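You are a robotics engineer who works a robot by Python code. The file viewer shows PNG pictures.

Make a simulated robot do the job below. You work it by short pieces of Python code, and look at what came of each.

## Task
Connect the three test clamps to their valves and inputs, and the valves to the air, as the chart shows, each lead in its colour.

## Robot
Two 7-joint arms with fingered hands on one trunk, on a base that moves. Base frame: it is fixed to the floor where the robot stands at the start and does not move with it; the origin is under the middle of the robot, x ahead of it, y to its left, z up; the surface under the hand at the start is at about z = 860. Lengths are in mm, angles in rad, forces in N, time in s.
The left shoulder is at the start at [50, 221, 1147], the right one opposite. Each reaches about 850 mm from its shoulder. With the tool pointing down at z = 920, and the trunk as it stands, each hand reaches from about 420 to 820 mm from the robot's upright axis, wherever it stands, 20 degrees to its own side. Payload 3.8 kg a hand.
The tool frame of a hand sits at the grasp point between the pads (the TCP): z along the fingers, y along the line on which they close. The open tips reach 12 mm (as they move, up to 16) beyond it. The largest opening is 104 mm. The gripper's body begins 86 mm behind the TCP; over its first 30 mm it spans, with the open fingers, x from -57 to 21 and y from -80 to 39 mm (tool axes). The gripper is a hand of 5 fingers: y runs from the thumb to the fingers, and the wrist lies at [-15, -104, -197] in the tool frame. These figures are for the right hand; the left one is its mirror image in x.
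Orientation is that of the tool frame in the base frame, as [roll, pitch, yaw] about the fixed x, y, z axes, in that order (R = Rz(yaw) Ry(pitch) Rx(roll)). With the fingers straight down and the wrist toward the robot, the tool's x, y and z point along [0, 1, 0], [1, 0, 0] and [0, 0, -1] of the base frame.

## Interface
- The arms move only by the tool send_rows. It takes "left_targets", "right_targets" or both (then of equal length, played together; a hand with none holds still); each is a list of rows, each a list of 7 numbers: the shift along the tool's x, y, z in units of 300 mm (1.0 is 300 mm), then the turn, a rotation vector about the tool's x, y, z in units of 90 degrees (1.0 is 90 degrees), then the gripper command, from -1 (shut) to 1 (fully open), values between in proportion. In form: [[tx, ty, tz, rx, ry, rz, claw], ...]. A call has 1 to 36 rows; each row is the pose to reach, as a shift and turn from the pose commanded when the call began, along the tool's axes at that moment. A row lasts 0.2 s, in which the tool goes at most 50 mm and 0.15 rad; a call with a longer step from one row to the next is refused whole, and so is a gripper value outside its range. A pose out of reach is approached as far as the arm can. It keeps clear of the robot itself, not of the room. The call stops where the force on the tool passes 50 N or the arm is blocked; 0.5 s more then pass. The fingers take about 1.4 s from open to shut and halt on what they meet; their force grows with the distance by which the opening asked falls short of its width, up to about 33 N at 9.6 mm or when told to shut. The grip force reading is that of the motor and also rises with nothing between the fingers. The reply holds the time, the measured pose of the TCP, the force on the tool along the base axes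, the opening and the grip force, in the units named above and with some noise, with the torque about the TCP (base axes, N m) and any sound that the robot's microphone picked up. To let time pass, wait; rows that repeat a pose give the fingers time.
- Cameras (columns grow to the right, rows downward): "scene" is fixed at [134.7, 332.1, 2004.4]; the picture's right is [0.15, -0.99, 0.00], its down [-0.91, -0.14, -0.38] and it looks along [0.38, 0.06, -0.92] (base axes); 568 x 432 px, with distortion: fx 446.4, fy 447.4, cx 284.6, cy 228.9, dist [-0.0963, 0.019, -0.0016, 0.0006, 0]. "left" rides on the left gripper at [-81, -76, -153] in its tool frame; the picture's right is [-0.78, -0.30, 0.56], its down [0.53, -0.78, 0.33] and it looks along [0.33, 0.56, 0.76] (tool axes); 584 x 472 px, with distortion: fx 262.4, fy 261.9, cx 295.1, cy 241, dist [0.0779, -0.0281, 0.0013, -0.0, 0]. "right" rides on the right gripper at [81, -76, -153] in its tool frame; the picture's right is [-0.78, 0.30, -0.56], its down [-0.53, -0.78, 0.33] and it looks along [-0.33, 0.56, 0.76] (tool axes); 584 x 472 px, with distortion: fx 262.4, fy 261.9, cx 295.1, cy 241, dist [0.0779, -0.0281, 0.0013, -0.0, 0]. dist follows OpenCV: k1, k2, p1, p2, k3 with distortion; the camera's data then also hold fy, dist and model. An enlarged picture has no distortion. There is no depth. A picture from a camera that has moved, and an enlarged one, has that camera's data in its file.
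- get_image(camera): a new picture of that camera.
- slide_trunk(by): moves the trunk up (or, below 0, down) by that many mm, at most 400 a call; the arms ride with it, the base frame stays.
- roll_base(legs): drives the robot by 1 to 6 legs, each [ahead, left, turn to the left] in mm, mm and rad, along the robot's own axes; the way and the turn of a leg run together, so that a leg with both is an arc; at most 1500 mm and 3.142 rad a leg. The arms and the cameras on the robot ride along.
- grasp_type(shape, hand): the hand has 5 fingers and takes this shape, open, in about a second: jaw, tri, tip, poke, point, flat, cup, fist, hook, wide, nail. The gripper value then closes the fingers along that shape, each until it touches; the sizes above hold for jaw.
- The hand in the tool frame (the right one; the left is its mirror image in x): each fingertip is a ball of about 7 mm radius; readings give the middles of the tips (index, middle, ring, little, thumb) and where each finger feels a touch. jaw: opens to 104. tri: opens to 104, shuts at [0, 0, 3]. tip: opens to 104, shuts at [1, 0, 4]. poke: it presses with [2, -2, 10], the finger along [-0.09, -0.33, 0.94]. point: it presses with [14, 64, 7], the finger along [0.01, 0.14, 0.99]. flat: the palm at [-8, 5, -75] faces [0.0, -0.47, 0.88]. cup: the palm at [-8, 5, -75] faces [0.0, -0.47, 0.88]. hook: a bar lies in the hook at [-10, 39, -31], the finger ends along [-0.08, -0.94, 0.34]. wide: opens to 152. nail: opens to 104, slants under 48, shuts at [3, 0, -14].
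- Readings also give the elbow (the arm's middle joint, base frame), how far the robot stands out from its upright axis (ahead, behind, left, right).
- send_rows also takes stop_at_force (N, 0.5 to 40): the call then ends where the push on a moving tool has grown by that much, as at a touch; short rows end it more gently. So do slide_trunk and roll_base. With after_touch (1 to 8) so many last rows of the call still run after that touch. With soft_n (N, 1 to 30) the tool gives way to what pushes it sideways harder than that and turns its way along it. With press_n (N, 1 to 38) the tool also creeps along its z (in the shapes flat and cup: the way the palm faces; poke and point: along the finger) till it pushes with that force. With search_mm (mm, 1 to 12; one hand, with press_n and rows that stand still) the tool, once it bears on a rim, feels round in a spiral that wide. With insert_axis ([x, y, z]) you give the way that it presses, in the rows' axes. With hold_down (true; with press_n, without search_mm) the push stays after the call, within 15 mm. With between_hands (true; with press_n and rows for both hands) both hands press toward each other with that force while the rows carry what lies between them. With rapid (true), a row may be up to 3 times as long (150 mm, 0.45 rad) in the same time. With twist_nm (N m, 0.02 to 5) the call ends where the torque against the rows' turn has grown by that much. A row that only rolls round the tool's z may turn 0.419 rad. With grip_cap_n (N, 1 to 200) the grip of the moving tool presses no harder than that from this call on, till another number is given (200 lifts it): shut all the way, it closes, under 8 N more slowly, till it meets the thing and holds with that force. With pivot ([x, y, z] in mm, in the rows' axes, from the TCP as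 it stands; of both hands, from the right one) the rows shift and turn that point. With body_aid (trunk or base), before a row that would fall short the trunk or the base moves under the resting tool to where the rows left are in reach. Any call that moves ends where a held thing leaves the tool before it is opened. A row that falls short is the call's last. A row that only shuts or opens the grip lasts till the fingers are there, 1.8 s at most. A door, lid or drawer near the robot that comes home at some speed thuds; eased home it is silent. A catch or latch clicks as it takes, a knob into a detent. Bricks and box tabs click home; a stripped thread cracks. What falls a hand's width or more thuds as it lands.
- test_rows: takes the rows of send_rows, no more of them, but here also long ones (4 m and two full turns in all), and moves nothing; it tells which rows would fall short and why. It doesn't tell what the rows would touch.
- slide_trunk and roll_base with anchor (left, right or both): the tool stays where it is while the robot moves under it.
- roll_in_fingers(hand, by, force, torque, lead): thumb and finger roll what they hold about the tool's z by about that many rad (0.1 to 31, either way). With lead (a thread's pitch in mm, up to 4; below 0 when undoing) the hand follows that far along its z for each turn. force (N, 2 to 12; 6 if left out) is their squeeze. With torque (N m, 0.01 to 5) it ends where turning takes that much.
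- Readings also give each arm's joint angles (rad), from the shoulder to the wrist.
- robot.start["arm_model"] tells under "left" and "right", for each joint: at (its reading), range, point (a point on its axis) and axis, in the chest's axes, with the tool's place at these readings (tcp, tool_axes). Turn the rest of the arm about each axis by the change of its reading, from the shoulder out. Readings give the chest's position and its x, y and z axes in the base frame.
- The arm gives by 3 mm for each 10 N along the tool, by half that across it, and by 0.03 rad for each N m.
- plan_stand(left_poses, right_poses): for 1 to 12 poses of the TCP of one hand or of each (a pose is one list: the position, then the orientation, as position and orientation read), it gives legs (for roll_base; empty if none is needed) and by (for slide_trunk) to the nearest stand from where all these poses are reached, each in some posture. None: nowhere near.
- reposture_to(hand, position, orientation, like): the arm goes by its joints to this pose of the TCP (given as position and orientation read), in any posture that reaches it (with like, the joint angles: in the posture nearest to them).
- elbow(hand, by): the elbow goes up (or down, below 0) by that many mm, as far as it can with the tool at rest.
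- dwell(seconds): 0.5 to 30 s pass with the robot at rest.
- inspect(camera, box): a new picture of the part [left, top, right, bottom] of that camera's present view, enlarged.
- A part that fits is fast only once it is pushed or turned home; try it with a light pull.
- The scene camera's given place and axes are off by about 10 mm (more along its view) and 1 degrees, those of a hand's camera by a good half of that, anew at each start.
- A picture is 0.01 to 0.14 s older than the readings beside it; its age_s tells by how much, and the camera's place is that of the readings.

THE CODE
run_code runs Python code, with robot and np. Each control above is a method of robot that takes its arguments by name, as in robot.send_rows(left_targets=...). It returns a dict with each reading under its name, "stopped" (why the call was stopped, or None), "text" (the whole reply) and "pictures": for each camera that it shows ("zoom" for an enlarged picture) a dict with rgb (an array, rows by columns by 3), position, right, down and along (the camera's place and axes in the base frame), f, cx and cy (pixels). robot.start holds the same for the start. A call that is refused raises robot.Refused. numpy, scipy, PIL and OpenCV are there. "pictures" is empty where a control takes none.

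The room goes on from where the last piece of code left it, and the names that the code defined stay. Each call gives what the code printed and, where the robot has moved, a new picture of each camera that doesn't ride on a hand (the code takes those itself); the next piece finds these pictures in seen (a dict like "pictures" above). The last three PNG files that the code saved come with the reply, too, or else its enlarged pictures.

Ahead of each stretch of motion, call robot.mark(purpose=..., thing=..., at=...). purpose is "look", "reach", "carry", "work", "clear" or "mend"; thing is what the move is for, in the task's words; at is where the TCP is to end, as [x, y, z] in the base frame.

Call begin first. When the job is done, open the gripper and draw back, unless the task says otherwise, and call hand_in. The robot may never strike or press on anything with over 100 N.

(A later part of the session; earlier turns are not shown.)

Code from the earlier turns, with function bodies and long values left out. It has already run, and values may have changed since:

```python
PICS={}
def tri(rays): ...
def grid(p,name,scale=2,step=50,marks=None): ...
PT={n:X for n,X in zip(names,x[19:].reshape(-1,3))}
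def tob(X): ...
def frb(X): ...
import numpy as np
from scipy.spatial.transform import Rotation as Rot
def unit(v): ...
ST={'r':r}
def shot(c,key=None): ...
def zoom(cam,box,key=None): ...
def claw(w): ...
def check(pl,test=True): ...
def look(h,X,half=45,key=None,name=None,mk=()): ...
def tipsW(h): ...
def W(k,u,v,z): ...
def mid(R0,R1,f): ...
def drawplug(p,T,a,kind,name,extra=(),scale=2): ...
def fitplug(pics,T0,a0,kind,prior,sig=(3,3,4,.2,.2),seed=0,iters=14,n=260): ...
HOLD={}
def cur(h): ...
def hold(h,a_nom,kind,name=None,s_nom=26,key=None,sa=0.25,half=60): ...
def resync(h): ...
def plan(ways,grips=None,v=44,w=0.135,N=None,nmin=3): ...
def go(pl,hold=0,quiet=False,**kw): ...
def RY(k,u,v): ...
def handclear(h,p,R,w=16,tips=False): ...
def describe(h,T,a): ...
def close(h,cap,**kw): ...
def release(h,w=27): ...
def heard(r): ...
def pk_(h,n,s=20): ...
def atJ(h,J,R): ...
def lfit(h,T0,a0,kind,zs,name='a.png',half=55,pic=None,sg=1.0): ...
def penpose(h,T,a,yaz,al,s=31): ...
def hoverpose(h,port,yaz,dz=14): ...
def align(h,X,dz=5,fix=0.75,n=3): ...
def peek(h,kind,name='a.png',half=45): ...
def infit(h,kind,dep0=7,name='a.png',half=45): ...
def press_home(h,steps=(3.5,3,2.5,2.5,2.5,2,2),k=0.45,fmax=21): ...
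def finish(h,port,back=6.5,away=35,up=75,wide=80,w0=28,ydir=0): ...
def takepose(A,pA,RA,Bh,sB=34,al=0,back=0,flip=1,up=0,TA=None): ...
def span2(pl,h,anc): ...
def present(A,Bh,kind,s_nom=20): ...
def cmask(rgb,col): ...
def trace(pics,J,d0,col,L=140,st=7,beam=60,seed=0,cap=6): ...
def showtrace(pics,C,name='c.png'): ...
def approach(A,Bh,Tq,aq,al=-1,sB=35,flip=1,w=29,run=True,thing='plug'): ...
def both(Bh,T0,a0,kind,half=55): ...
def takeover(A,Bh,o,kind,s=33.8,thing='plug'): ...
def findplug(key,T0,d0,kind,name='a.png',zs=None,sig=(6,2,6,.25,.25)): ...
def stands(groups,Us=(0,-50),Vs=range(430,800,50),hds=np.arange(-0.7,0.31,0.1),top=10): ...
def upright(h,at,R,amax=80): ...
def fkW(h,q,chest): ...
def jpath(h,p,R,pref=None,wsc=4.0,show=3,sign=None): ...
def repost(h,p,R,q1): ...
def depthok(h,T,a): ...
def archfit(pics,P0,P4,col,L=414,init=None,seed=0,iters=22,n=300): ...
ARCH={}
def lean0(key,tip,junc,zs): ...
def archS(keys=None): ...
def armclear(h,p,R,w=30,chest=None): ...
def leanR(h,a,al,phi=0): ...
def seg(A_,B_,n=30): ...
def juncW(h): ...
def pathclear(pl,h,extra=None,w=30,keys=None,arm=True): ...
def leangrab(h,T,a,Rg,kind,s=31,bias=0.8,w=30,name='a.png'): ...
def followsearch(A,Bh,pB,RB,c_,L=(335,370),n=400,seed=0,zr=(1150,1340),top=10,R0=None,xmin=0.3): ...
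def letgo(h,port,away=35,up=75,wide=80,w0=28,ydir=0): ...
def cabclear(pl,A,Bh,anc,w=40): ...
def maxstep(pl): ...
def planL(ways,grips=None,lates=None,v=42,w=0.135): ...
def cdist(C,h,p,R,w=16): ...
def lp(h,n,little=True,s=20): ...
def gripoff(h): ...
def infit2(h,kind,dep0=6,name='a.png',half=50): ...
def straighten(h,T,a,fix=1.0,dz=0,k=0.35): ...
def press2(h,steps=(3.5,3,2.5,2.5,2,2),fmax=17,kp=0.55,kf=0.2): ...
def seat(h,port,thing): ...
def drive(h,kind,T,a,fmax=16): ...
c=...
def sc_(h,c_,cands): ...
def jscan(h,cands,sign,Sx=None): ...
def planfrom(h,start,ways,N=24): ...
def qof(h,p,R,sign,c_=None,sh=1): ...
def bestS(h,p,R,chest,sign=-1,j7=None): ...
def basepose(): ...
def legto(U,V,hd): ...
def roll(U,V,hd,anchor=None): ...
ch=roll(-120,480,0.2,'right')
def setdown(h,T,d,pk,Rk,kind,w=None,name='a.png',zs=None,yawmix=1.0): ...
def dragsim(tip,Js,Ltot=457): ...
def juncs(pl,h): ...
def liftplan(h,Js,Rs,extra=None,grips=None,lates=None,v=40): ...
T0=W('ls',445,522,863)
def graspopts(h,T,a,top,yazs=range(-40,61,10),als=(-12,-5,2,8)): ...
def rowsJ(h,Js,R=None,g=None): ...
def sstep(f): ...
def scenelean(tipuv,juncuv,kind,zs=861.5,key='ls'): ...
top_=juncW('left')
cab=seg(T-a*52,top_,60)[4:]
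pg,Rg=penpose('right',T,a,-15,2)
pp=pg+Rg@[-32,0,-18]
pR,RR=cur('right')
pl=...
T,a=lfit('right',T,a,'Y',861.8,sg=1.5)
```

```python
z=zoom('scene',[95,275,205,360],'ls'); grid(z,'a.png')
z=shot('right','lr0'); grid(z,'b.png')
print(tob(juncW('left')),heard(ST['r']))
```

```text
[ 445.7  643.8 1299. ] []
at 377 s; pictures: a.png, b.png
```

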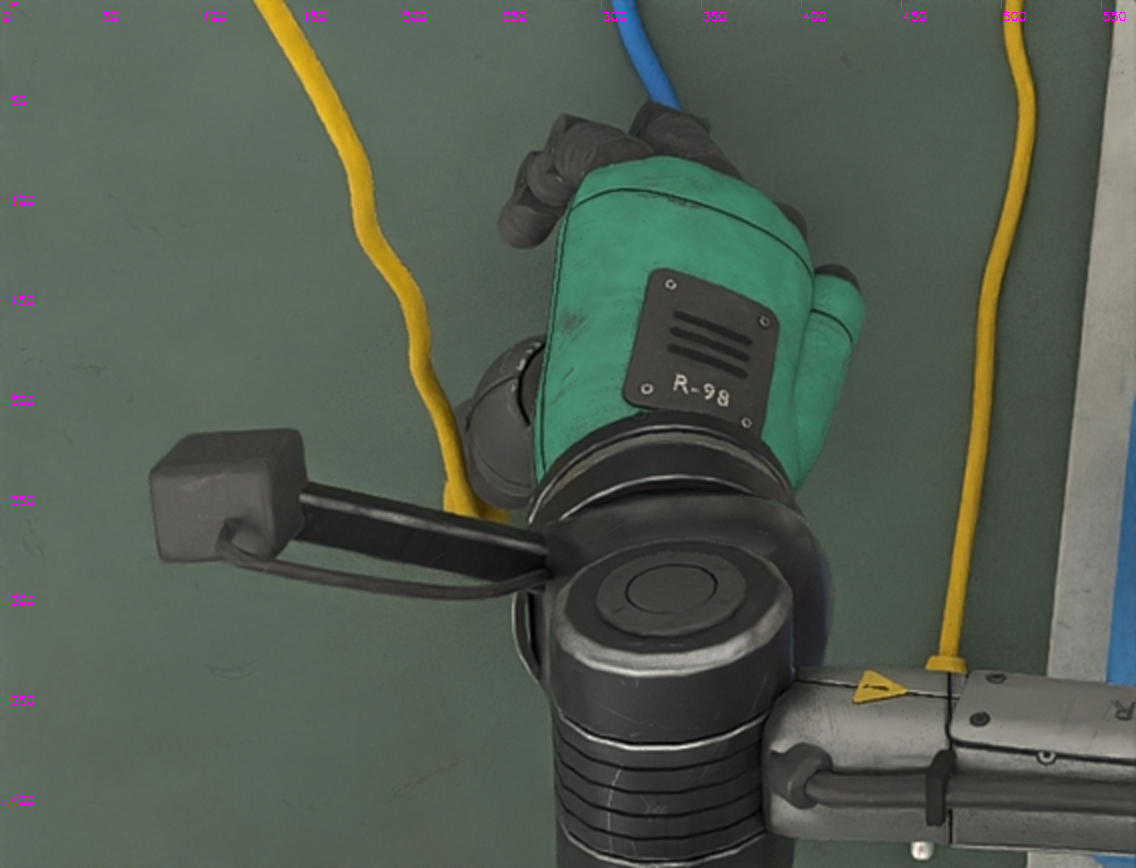

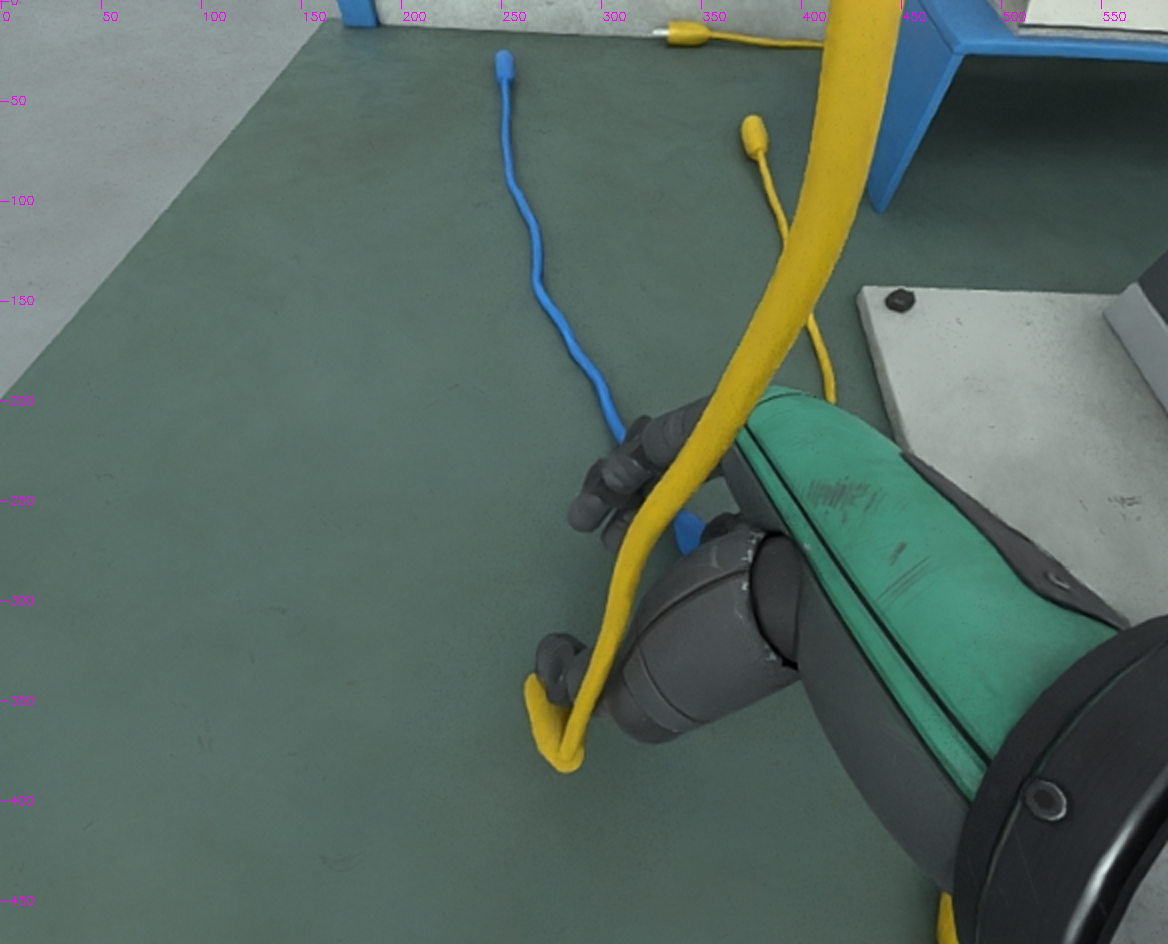

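```python
z=zoom('right',[230,300,330,400],'lf'); grid(z,'b.png'); print(ST['r']['right_touch'],[tob(x) for x in tipsW('right')])
for zs in (861.5,):
    T0=W('lr0',540,665,zs); o,dv=RY('lr0',568,758); 
    for t in np.arange(120,200,10):
        J=o+dv*t; print(tob(J),round(np.linalg.norm(J-T0)),round(np.linalg.norm(J-juncW('left'))))
print(tob(T0))
```

```text
Traceback (most recent call last):
  File "code230", line 1, in <module>
    z=zoom('right',[230,300,330,400],'lf'); grid(z,'b.png'); print(ST['r']['right_touch'],[tob(x) for x in tipsW('right')])
                                                                   ~~~~~~~^^^^^^^^^^^^^^^
KeyError: 'right_touch'
at 377 s; pictures: b.png
```

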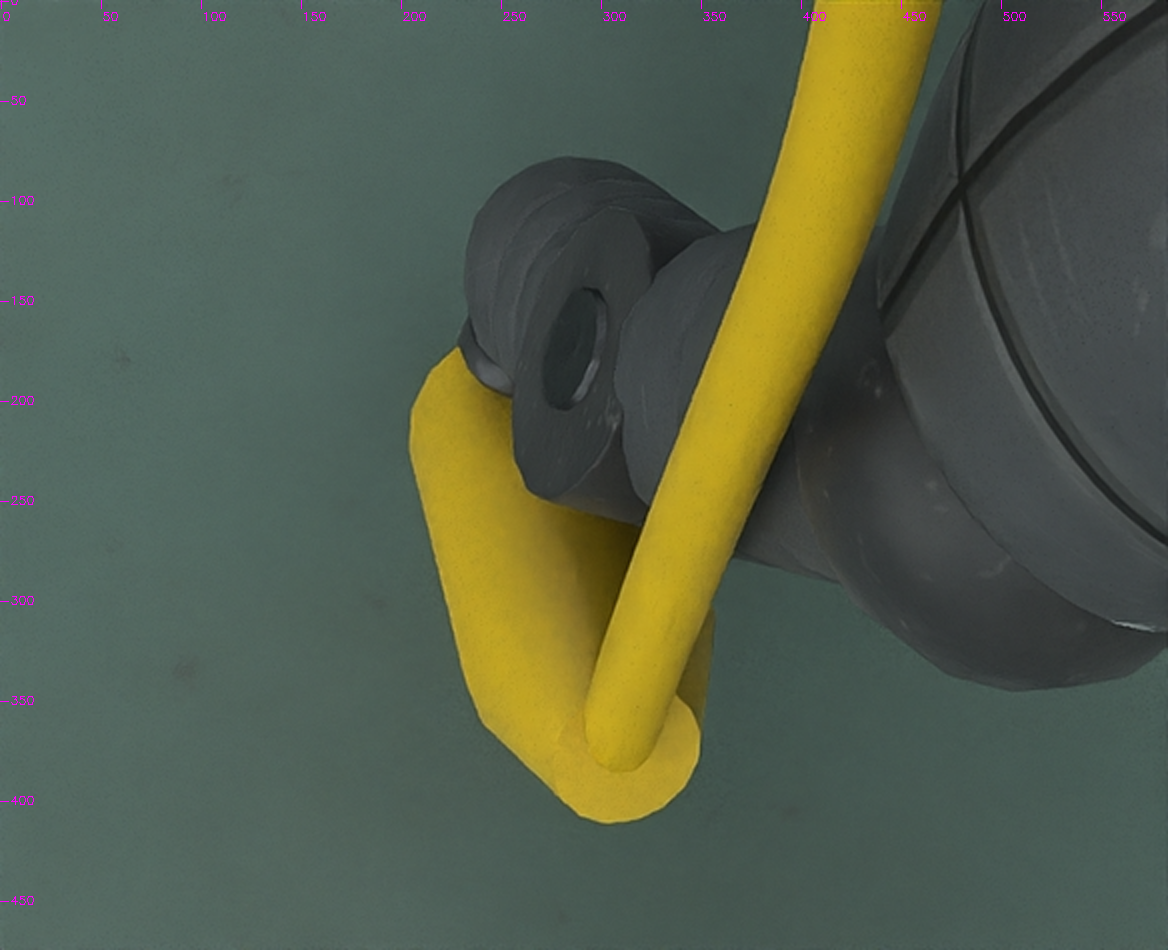

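```python
print([tob(x) for x in tipsW('right')[[0,1,4]]])
T0,a0=lean0('lf',(485,310),(625,750),863); print(tob(T0),tob(a0*100))
bf=None
for sd_ in range(4):
    f=fitplug([PICS['lf']],T0,a0,'Y',lambda T_,a_:[(T_[2]-863)/3]+list((a_-a0)/0.3),sig=(4,4,3,.15,.15),seed=sd_); print(tob(f[0]),tob(f[1]*100),round(f[2]))
    if bf is None or f[2]>bf[2]: bf=f
T,a=bf[:2]; drawplug(PICS['lf'],T,a,'Y','a.png'); print(tob(T-a*50),np.linalg.norm(T-a*50-juncW('left')),'lean %.0f toward %.0f'%(np.degrees(np.arccos(-a[2])),np.degrees(np.arctan2(*tob(a)[[1,0]]))))
print(cdist(seg(T,T-a*50),'right',*cur('right'),38)-5)
```

```text
[array([437.3, 671.5, 887.9]), array([433.6, 657.1, 878.2]), array([383.7, 675.2, 887. ])]
[386.2 682.9 863. ] [ 63.9  29.3 -71.1]
[384.  674.5 865.1] [ 39.4  -2.3 -91.9] 20
[384.2 674.4 865.4] [ 40.   -2.7 -91.6] 21
[384.2 674.4 865.6] [ 41.1  -2.9 -91.1] 20
[383.8 674.5 865.3] [ 39.   -2.3 -92. ] 20
[364.2 675.7 911.2] 397.5791751358459 lean 24 toward -4
-8
at 377 s; pictures: a.png
```

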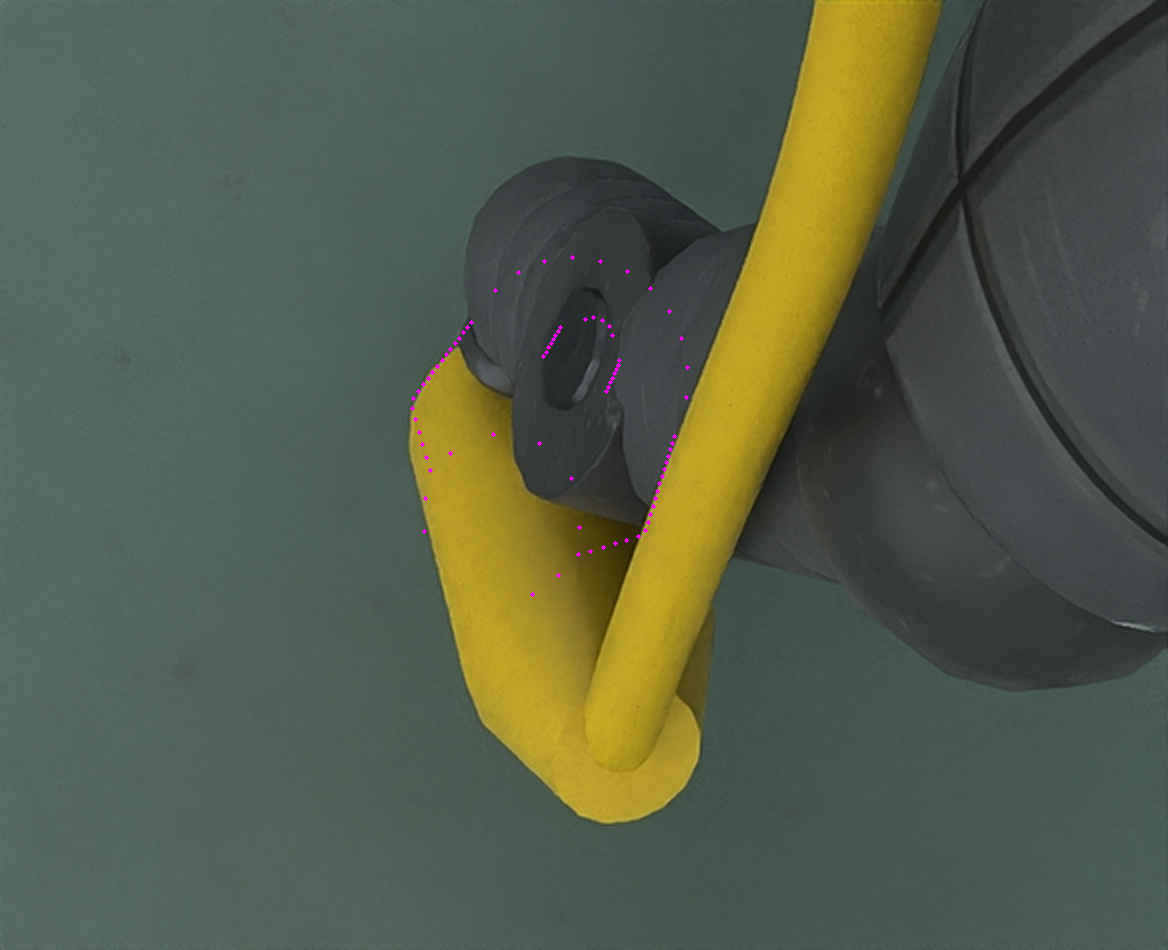

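```python
J0=tob(juncW('left')); J1=np.array([452,728,1306.])
f=np.arange(1,15)/14; Js=[J0+(J1-J0)*sstep(np.clip((x-0.05)/0.8,0,1))+np.array([-14,0,0])*np.sin(np.pi*min(1,x*1.3))+[0,0,20*np.sin(np.pi*x)**0.8] for x in f]
pl=rowsJ('left',Js); check(pl)
robot.mark(purpose='mend',thing='yellow lead, off the right thumb',at=pl['left'][0][-1].tolist())
go(pl,hold=3); print(tob(juncW('left')))
z=shot('right','lr0'); grid(z,'b.png')
z=look('scene',frb([420,710,890]),35,'ls'); grid(z,'a.png')
```

```text
left N 14 clear 0 (99.0, 'table', [-2.0, 15.0, -14.0]) track (0.04, 0.46, 63) [1.87, 0.76, -1.09, 1.16, 2.4, -1.0, -1.55]
arm-arm 0 204
every row is in reach
left fingertips at the last pose, as now bent (base frame): [[376.0, 780.0, 1334.0], [346.0, 809.0, 1358.0], [350.0, 820.0, 1374.0], [352.0, 827.0, 1384.0], [374.0, 802.0, 1322.0]]
["left joints allow a turn about the tool's z of: [0.873, -0.873]"]
err [-1.1  0.2 -1.7] 0.001 t 380.1 None [] left [ 482.1  733.8 1325.8] F [-0.6, 0.0, -1.1] w 10.6 g 12.2 tips [-3.9, 11.0, -13.6] [-2.9, -14.2, -14.8] touch [[-4.2, 7.3, -15.2], [-3.3, -8.7, -14.2]]
[ 453.1  727.5 1308. ]
at 380 s; pictures: scene, b.png, a.png
```

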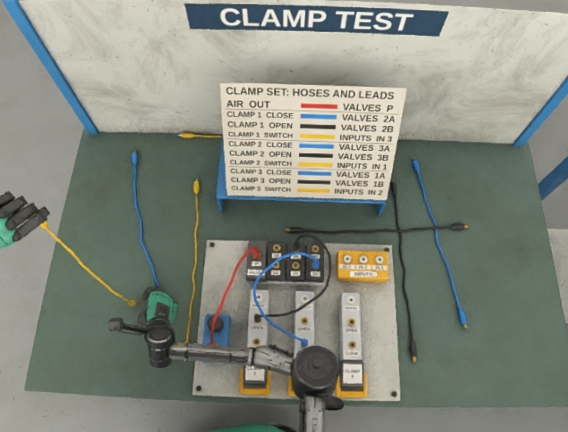

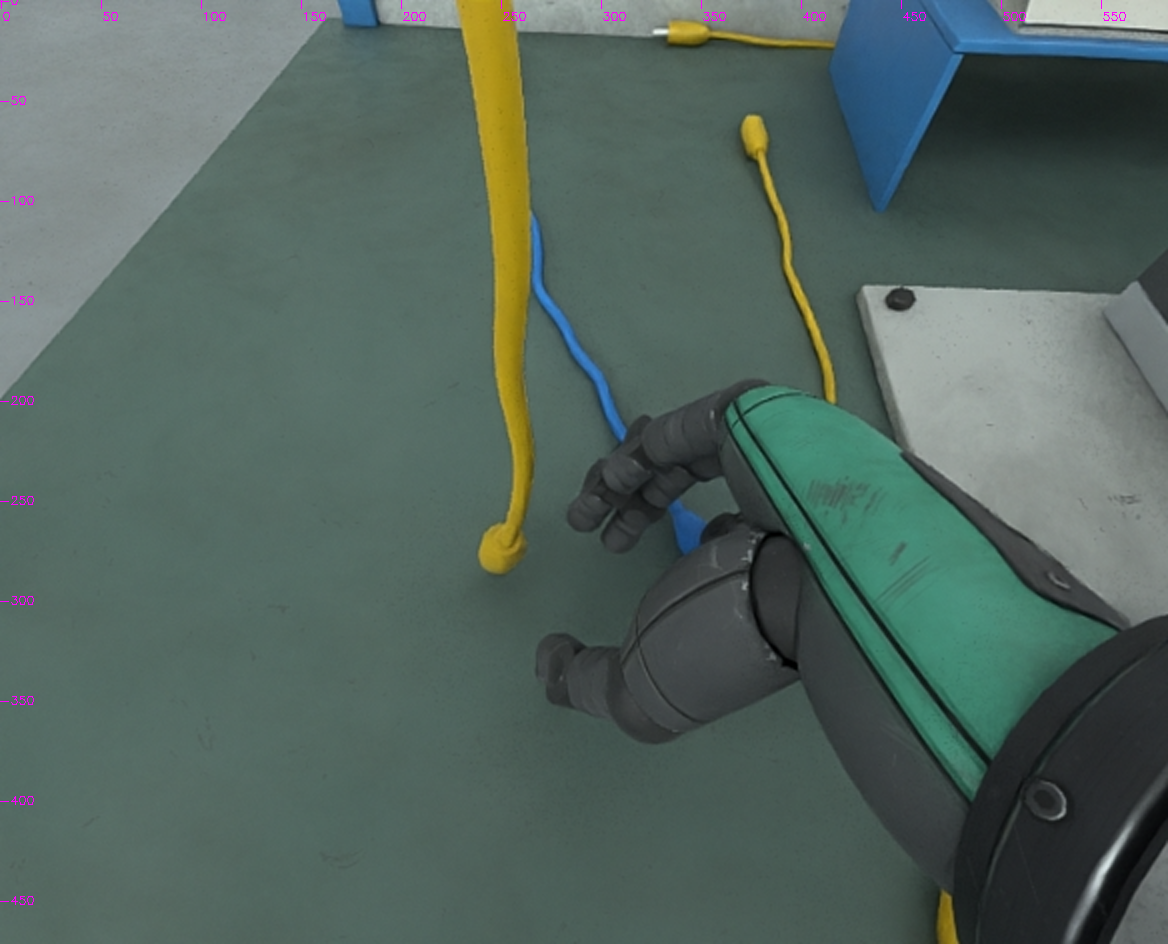

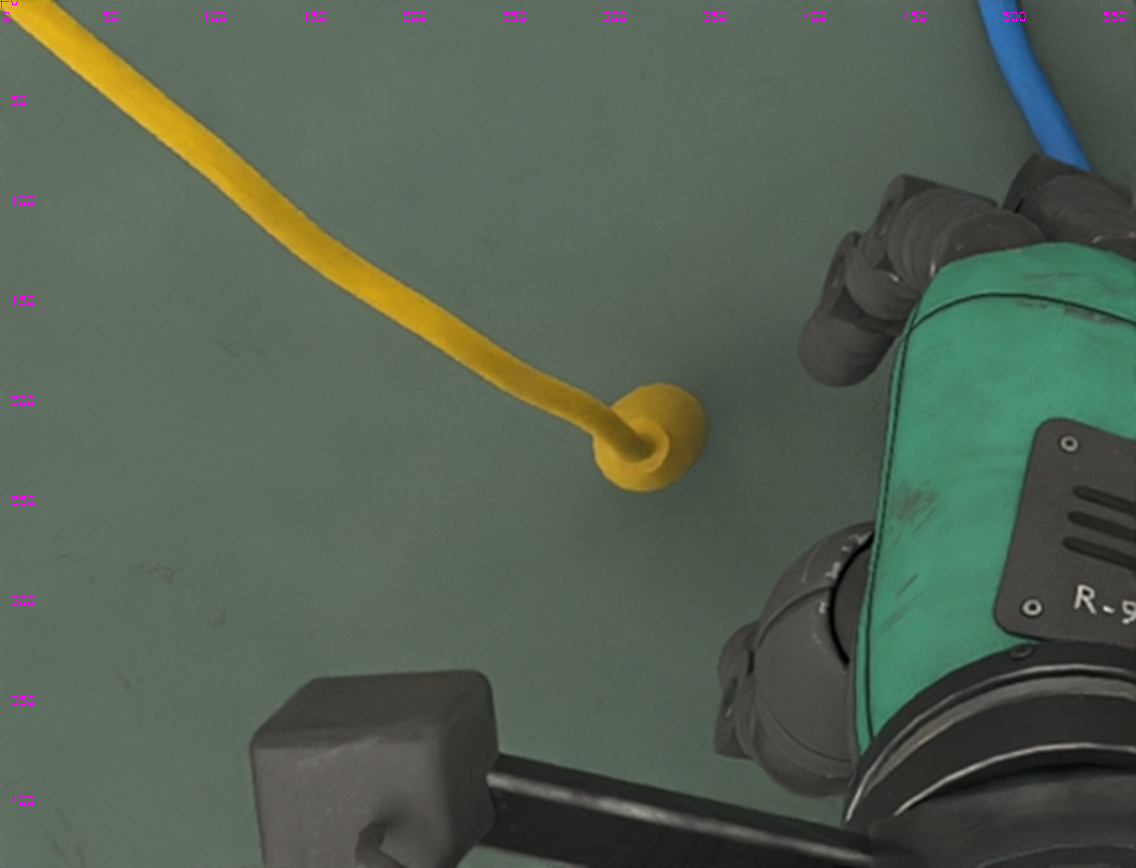

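```python
J,e=tri([RY('ls',640,447),RY('lr0',512,541)]); print(tob(J),e)
zr=look('right',J-[0,0,20],35,'lf')
T0=W('ls',672,418,862); a0=unit(T0-J); T0=J+a0*50; print(tob(T0),tob(a0*100))
bf=None
for sd_ in range(3):
    f=fitplug([zr,PICS['ls']],T0,a0,'Y',lambda T_,a_:[(T_[2]-862)/2]+list((a_-a0)/0.3),sig=(3,3,2,.12,.12),seed=sd_); print(tob(f[0]),tob(f[1]*100),round(f[2]))
    if bf is None or f[2]>bf[2]: bf=f
T,a=bf[:2]; drawplug(zr,T,a,'Y','a.png'); drawplug(PICS['ls'],T,a,'Y','b.png'); describe('right',T,a)
C=trace([PICS['lr0'],shot('scene')],T-a*50,-a,'Y',L=210); print([tob(x).round().tolist() for x in C[::5]])
for y in (-25,-15,-5):
    for al in (-20,-14,-8):
        p,R=penpose('right',T,a,y,al); print(y,al,armclear('right',p,R,30),cdist(C[2:],'right',p,R,16),handclear('right',p,R,30)[:2],round(np.degrees(Rot.from_matrix(R.T@cur('right')[1]).magnitude())))
```

```text
[412.4 692.4 911.4] [1.5188581997105777, 1.5188581997105253]
[427.7 705.5 865.7] [ 30.8  26.4 -91.4]
[427.4 706.7 862.7] [ 28.4  21.1 -93.5] 37
[427.3 707.1 862.6] [ 27.5  22.9 -93.4] 35
[427.4 706.7 862.9] [ 28.3  21.3 -93.5] 37
right tip(tool) [22.3 10.1 43.2] alpha -17.2 ay 16.4 s 33.0 off [31.7  1.5  9.4] tip(bench) [427.4 706.7 862.7] tilt 20.7
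[[413.0, 696.0, 909.0], [407.0, 685.0, 942.0], [405.0, 680.0, 976.0], [400.0, 677.0, 1011.0], [394.0, 673.0, 1045.0], [399.0, 675.0, 1079.0], [400.0, 676.0, 1114.0]]
-25 -20 (0.52, 128, 46) 10 (37.5, 'table') 20
-25 -14 (0.49, 137, 46) 3 (39.1, 'table') 20
-25 -8 (0.43, 146, 49) -1 (40.4, 'table') 21
-15 -20 (0.61, 107, 40) 8 (35.9, 'table') 17
-15 -14 (0.56, 123, 45) 2 (37.4, 'table') 17
-15 -8 (0.5, 139, 43) -2 (38.6, 'table') 19
-5 -20 (0.67, 84, 32) 7 (34.5, 'table') 19
-5 -14 (0.63, 102, 36) 1 (35.9, 'table') 19
-5 -8 (0.57, 121, 44) -2 (37.0, 'table') 21
at 380 s; pictures: a.png, b.png
```

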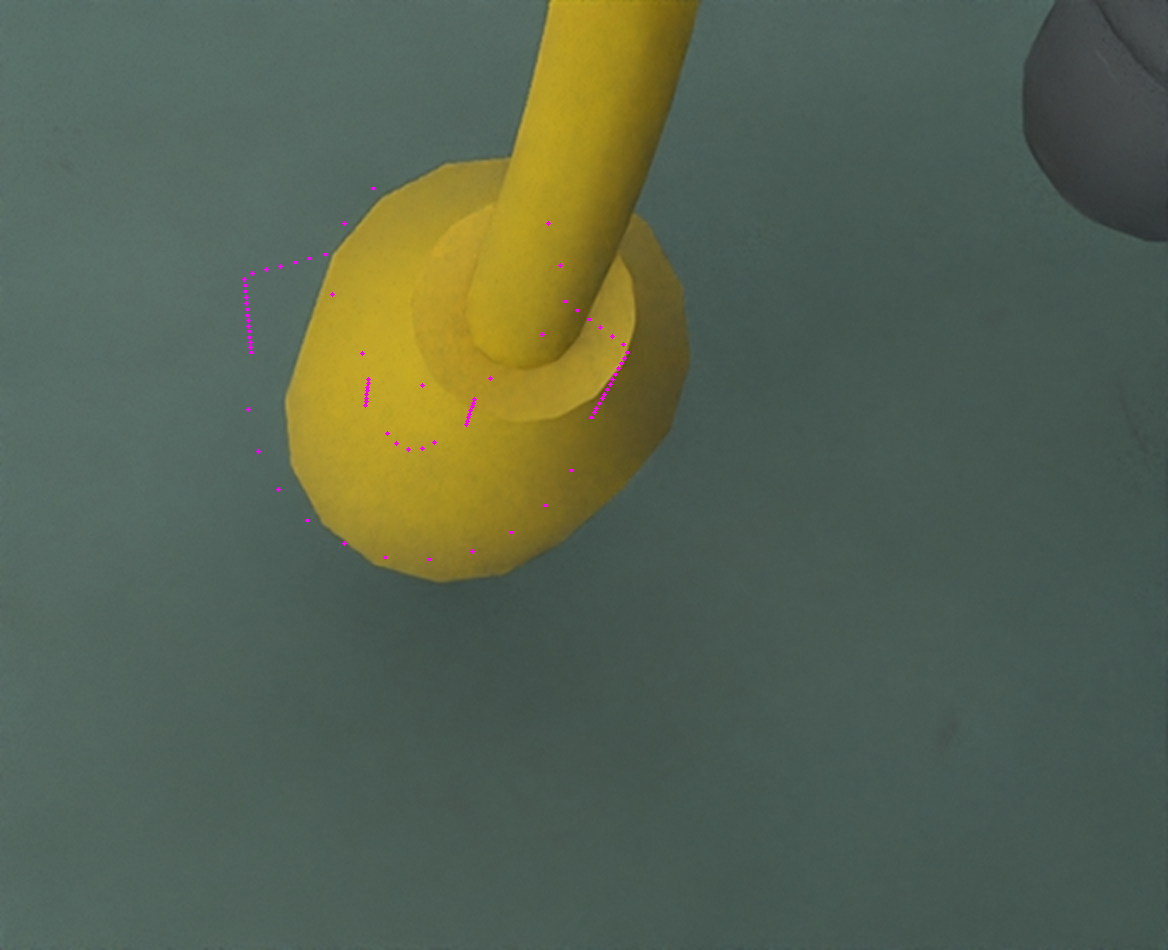

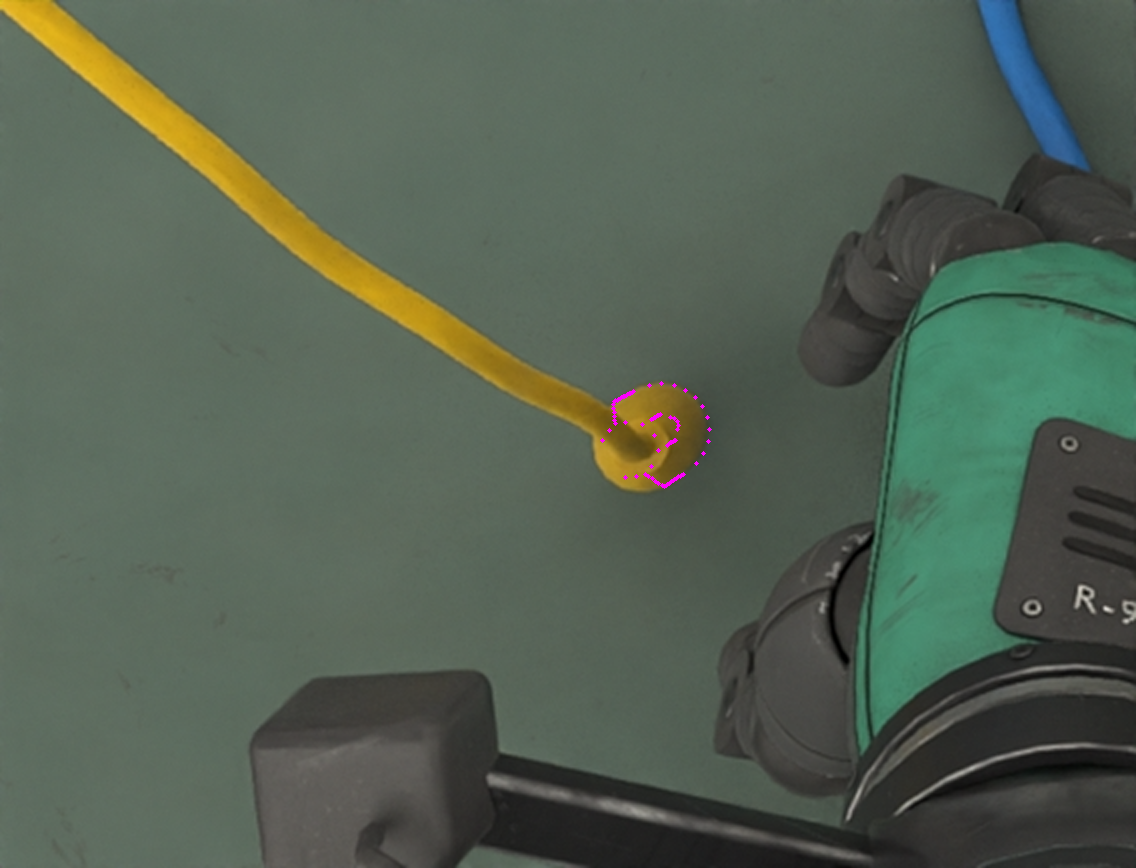

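```python
bf=None
for sd_ in range(4):
    f=fitplug([zr],T+frb([-1,-2,0]),a,'Y',lambda T_,a_:[(T_[2]-862)/1.0]+list((a_-a)/0.1),sig=(2,2,1,.08,.08),seed=sd_); print(tob(f[0]),tob(f[1]*100),round(f[2]))
    if bf is None or f[2]>bf[2]: bf=f
T,a=bf[:2]; drawplug(zr,T,a,'Y','b.png')
pg,Rg=penpose('right',T,a,-15,-17); pp=pg+Rg@[-15,0,-4]
pl=plan({'right':[(pp,Rg)]},{'right':claw(38)},v=20,w=0.09); check(pl); print([cdist(C[2:],'right',p_,R_,38) for p_,R_ in zip(pl['right'][0],pl['right'][1].as_matrix())])
robot.mark(purpose='reach',thing='yellow lead, first plug',at=pg.tolist())
go(pl,hold=1)
T,a=lfit('right',T,a,'Y',862,sg=1.0)
```

```text
[427.  705.4 862. ] [ 28.6  24.5 -92.6] 35
[426.9 705.4 862. ] [ 28.6  24.5 -92.6] 35
[426.9 705.4 862. ] [ 28.6  24.5 -92.6] 35
[427.  705.4 862. ] [ 28.6  24.5 -92.6] 35
right N 6 clear 5 (29.5, 'table', [1.0, -39.0, -25.0]) track (0.04, 0.48, 81) [1.31, 0.26, -1.57, 1.69, 0.15, -1.39, 2.26]
arm-arm 1 246
every row is in reach
right fingertips at the last pose, as now bent (base frame): [[354.0, 733.0, 897.0], [353.0, 718.0, 886.0], [304.0, 680.0, 917.0], [300.0, 668.0, 916.0], [302.0, 736.0, 882.0]]
[35, 34, 33, 28, 25, 24]
["right joints allow a turn about the tool's z of: [1.92, -6.283]"]
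err [ 1.2 -2.1 -0.5] 0.005 t 381.6 None [] right [412.4 684.9 888.3] F [0.4, -0.2, 0.3] w 38.9 g 0.0 tips [8.9, 25.7, 4.3] [-0.2, -27.2, 3.0] touch []
plug [424.8 707.  861.4] axis [ 32.7  22.4 -91.8] lean 23 toward 34 score 36
right tip(tool) [ 4.6 -0.1 37. ] alpha -17.7 ay 2.8 s 30.3 off [13.9 -0.9  4.5] tip(bench) [424.8 707.  861.4] tilt 23.3
at 382 s; pictures: scene, b.png, a.png
```

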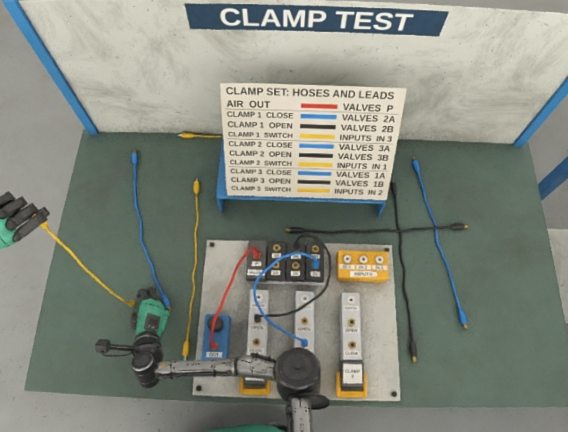

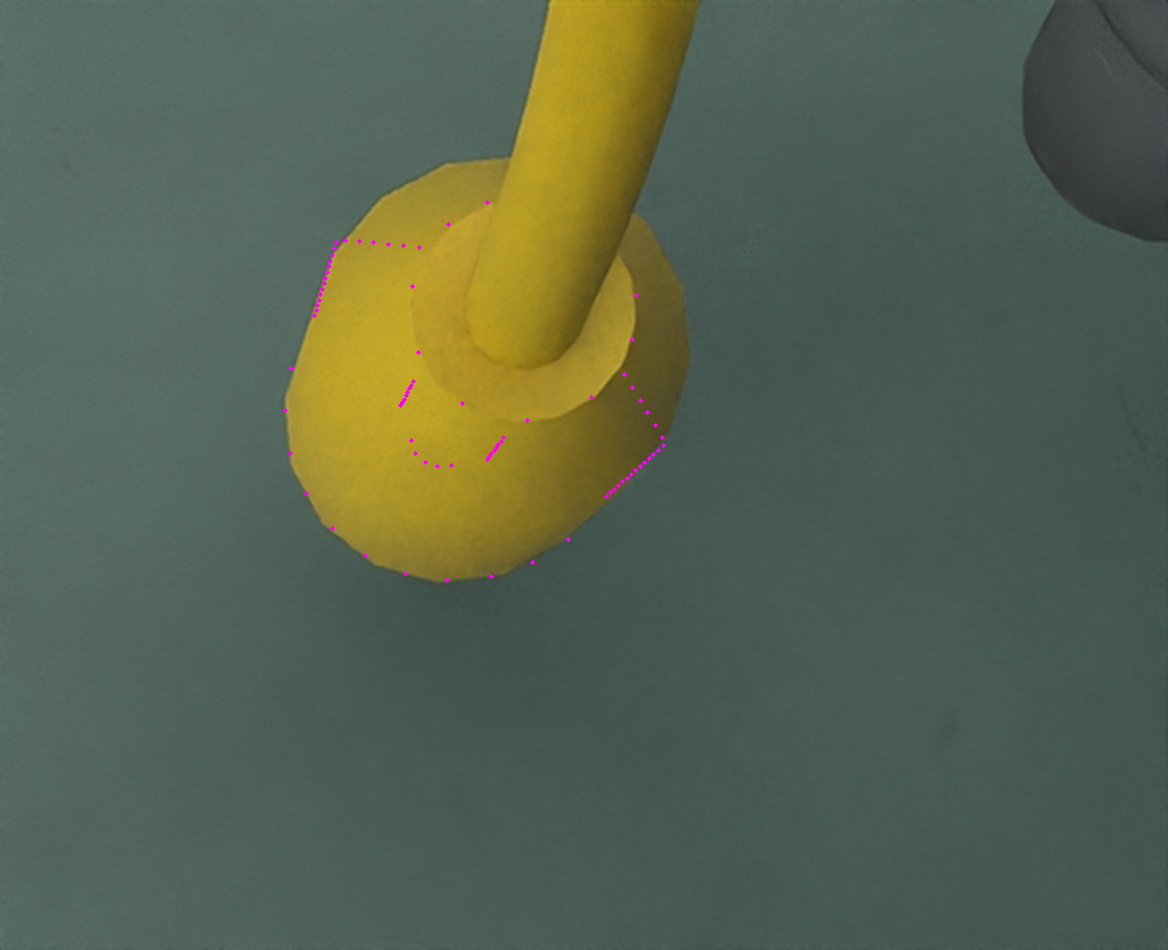

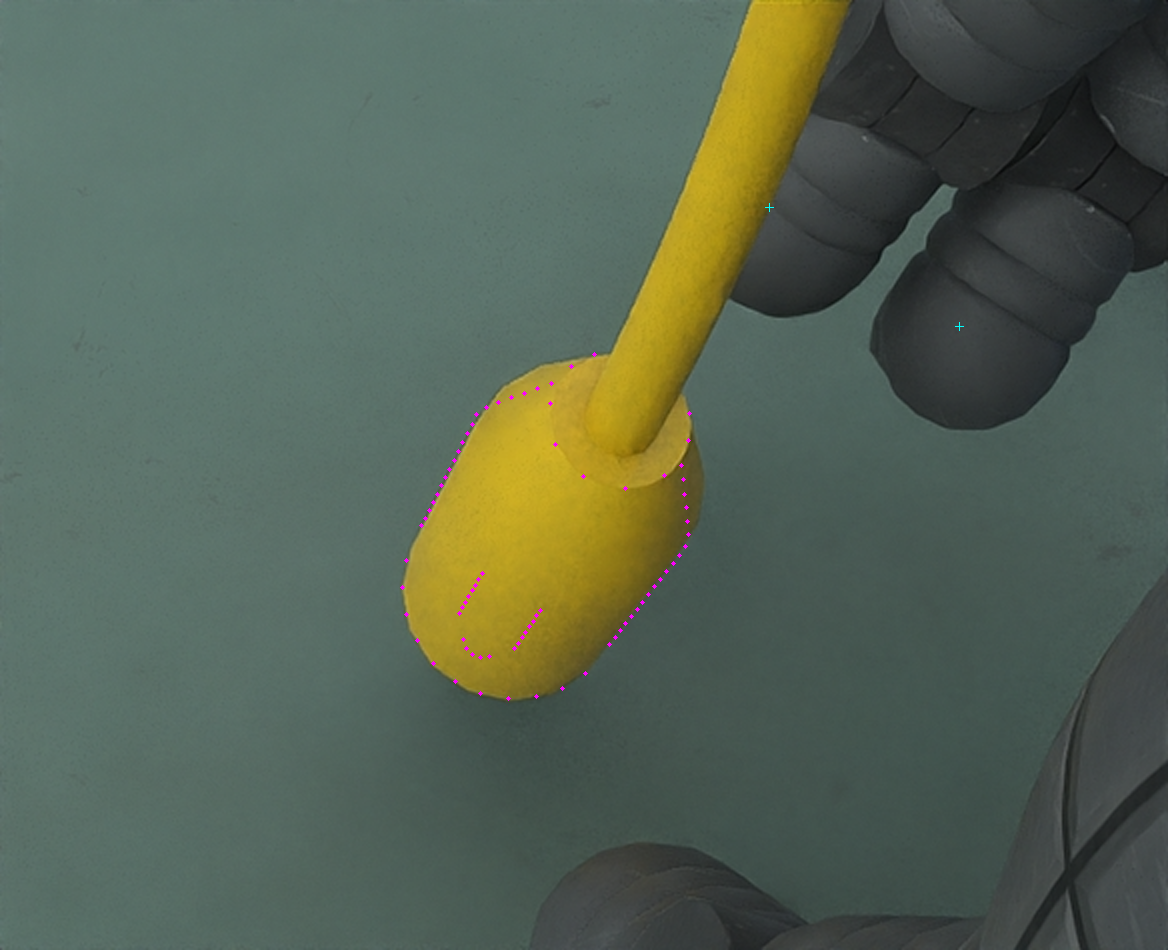

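```python
Rg=mid(cur('right')[1],penpose('right',T,a,-15,-16)[1],0.7)
T,a=leangrab('right',T,a,Rg,'Y',s=30,bias=0.6)
```

```text
["right joints allow a turn about the tool's z of: [1.745, -6.283]"]
err [-2.2 -2.  -1.6] 0.004 t 383.0 None [] right [416.7 698.9 894.1] F [-0.6, -0.8, -0.2] w 29.8 g 0.2 tips [8.4, 22.1, 4.4] [-0.4, -22.9, 3.2] touch []
plug [426.5 707.4 860.7] axis [ 30.9  22.2 -92.5] lean 22 toward 36 score 35
right tip(tool) [-10.6  -0.3  32.7] alpha -16.9 ay -0.2 s 30.8 off [-1.3  0.2 -0.4] tip(bench) [426.5 707.4 860.7] tilt 22.4
at 383 s; pictures: scene, a.png
```

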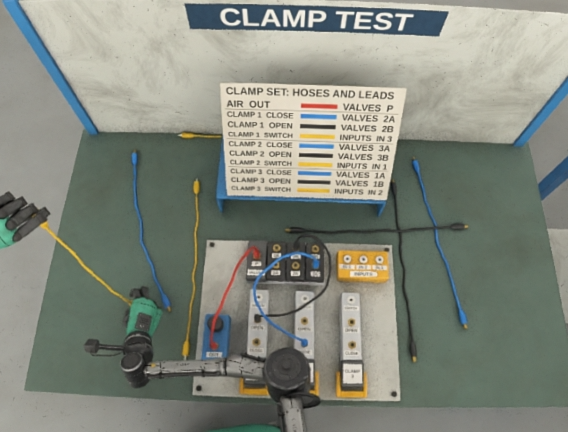

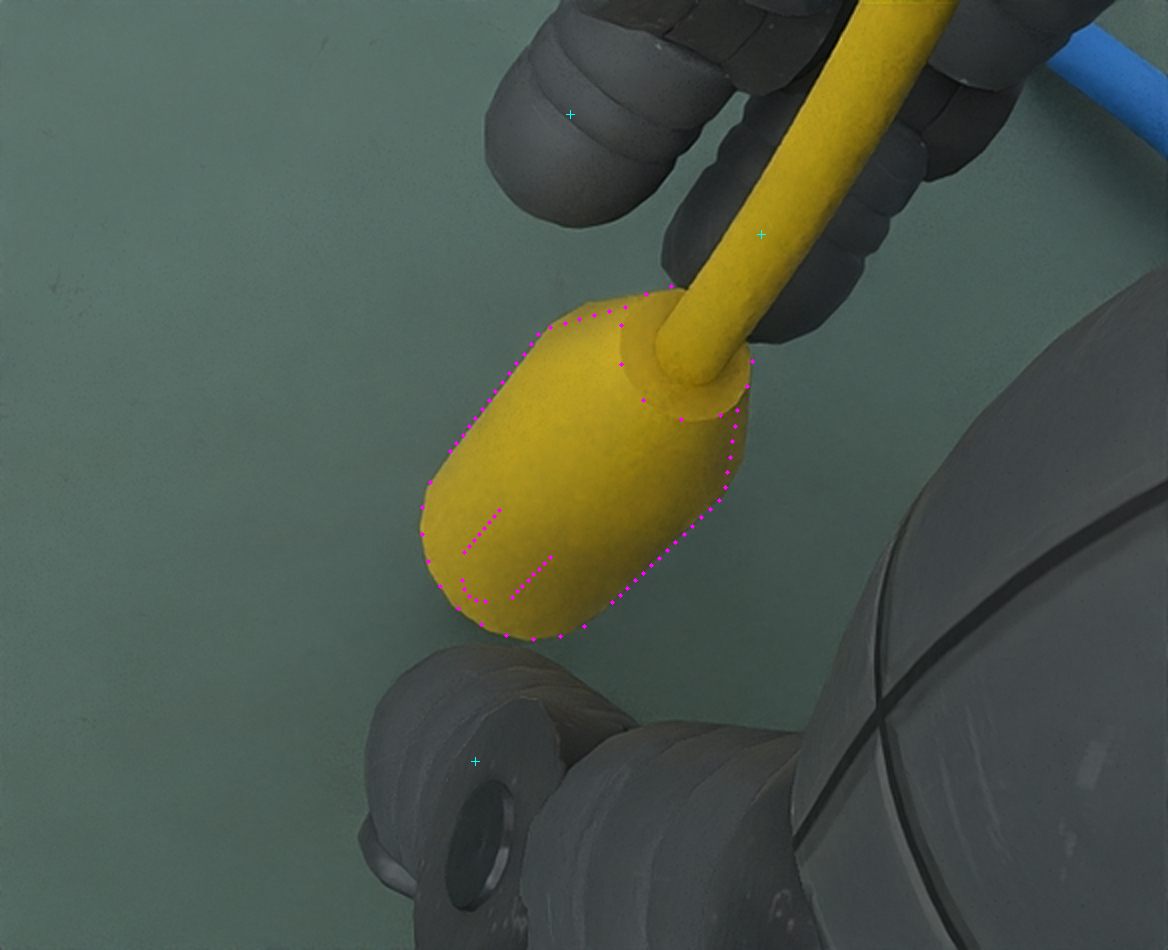

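```python
close('right',18)
hold('right',cur('right')[1].T@a,'Y','a.png',s_nom=30)
print(ST['r']['right_touch'])
C,c=archfit([PICS['sz'],PICS['r'],PICS['l']],PT['C1O']+[0,0,37],PT['2B']+[0,0,37],'K',init=np.array([frb([400,250,980]),frb([500,140,1000]),frb([600,230,1030])])); print(round(c),[tob(x).round().tolist() for x in C[::4]]); ARCH['K1']=C
showtrace([PICS['sz'],PICS['r']],C,'b.png')
for y in (0,15,30,45,60,75):
    p,R=hoverpose('right','C2S',y); print(y,bestS('right',p,R,ch)[0],[cdist(ARCH[k],'right',p-[0,0,27],R) for k in ARCH],handclear('right',p-[0,0,27],R,16)[:2])
```

```text
t 387.1 stopped in row 1 (right hand): the held thing left the tool; the commanded pose is now the measured one [] right [416.8 698.9 894. ] F [0.5, 0.0, -0.5] w 0.1 g 0.1 tips [8.2, 3.1, 4.5] [0.4, -8.4, 2.6] touch []
score 10 right tip(tool) [-14.6  -5.   32.3] alpha -26.6 ay -6.4 s 32.2 off [-0.2  1.2  0. ] tip(bench) [421.5 705.4 857.6] tilt 10.9
Traceback (most recent call last):
  File "code236", line 3, in <module>
    print(ST['r']['right_touch'])
          ~~~~~~~^^^^^^^^^^^^^^^
KeyError: 'right_touch'
at 387 s; pictures: scene, a.png
```

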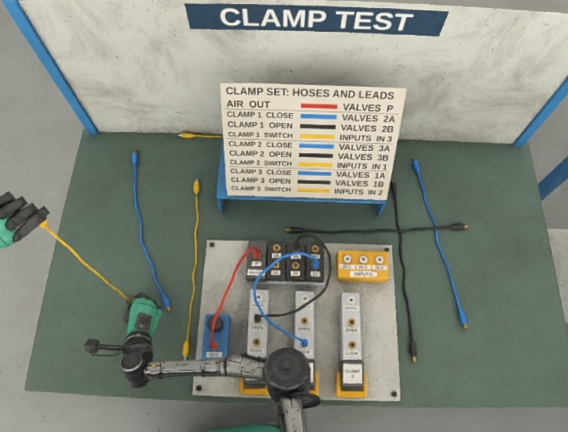

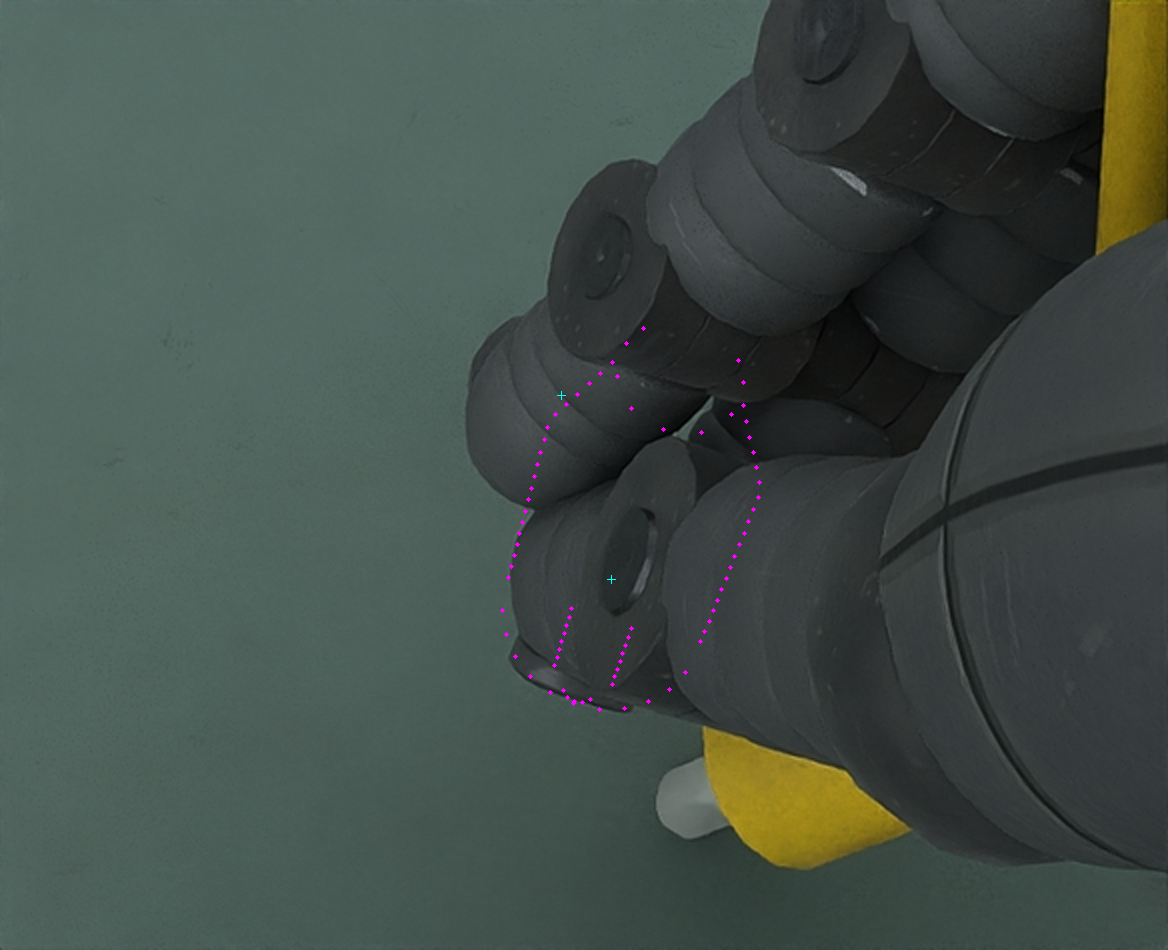

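```python
print(heard(ST['r'])); resync('right'); resync('left')
grid(shot('right','lr0'),'c.png')
robot.mark(purpose='mend',thing='yellow lead, first plug (slipped from the fingers)',at=cur('right')[0].tolist())
release('right',40)
z=look('right',cur('right')[0],70,'lf'); grid(z,'a.png')
hold('left',HOLD['left'][1],'Y',None,s_nom=21); print(tob(juncW('left')))
```

```text
[]
t 390.6 None [] right [416.7 698.9 894. ] F [0.5, 0.4, 0.5] w 38.0 g 0.1 tips [8.0, 27.3, 3.8] [0.0, -27.8, 3.4] touch []
score 38 left tip(tool) [ 17.2   0.4 -18.1] alpha -98.9 ay 1.6 s 20.6 off [-0.   1.5  0.1] tip(bench) [ 477.9  747.  1346. ] tilt 142.2
[ 453.9  728.  1306.5]
at 391 s; pictures: scene, c.png, a.png
```

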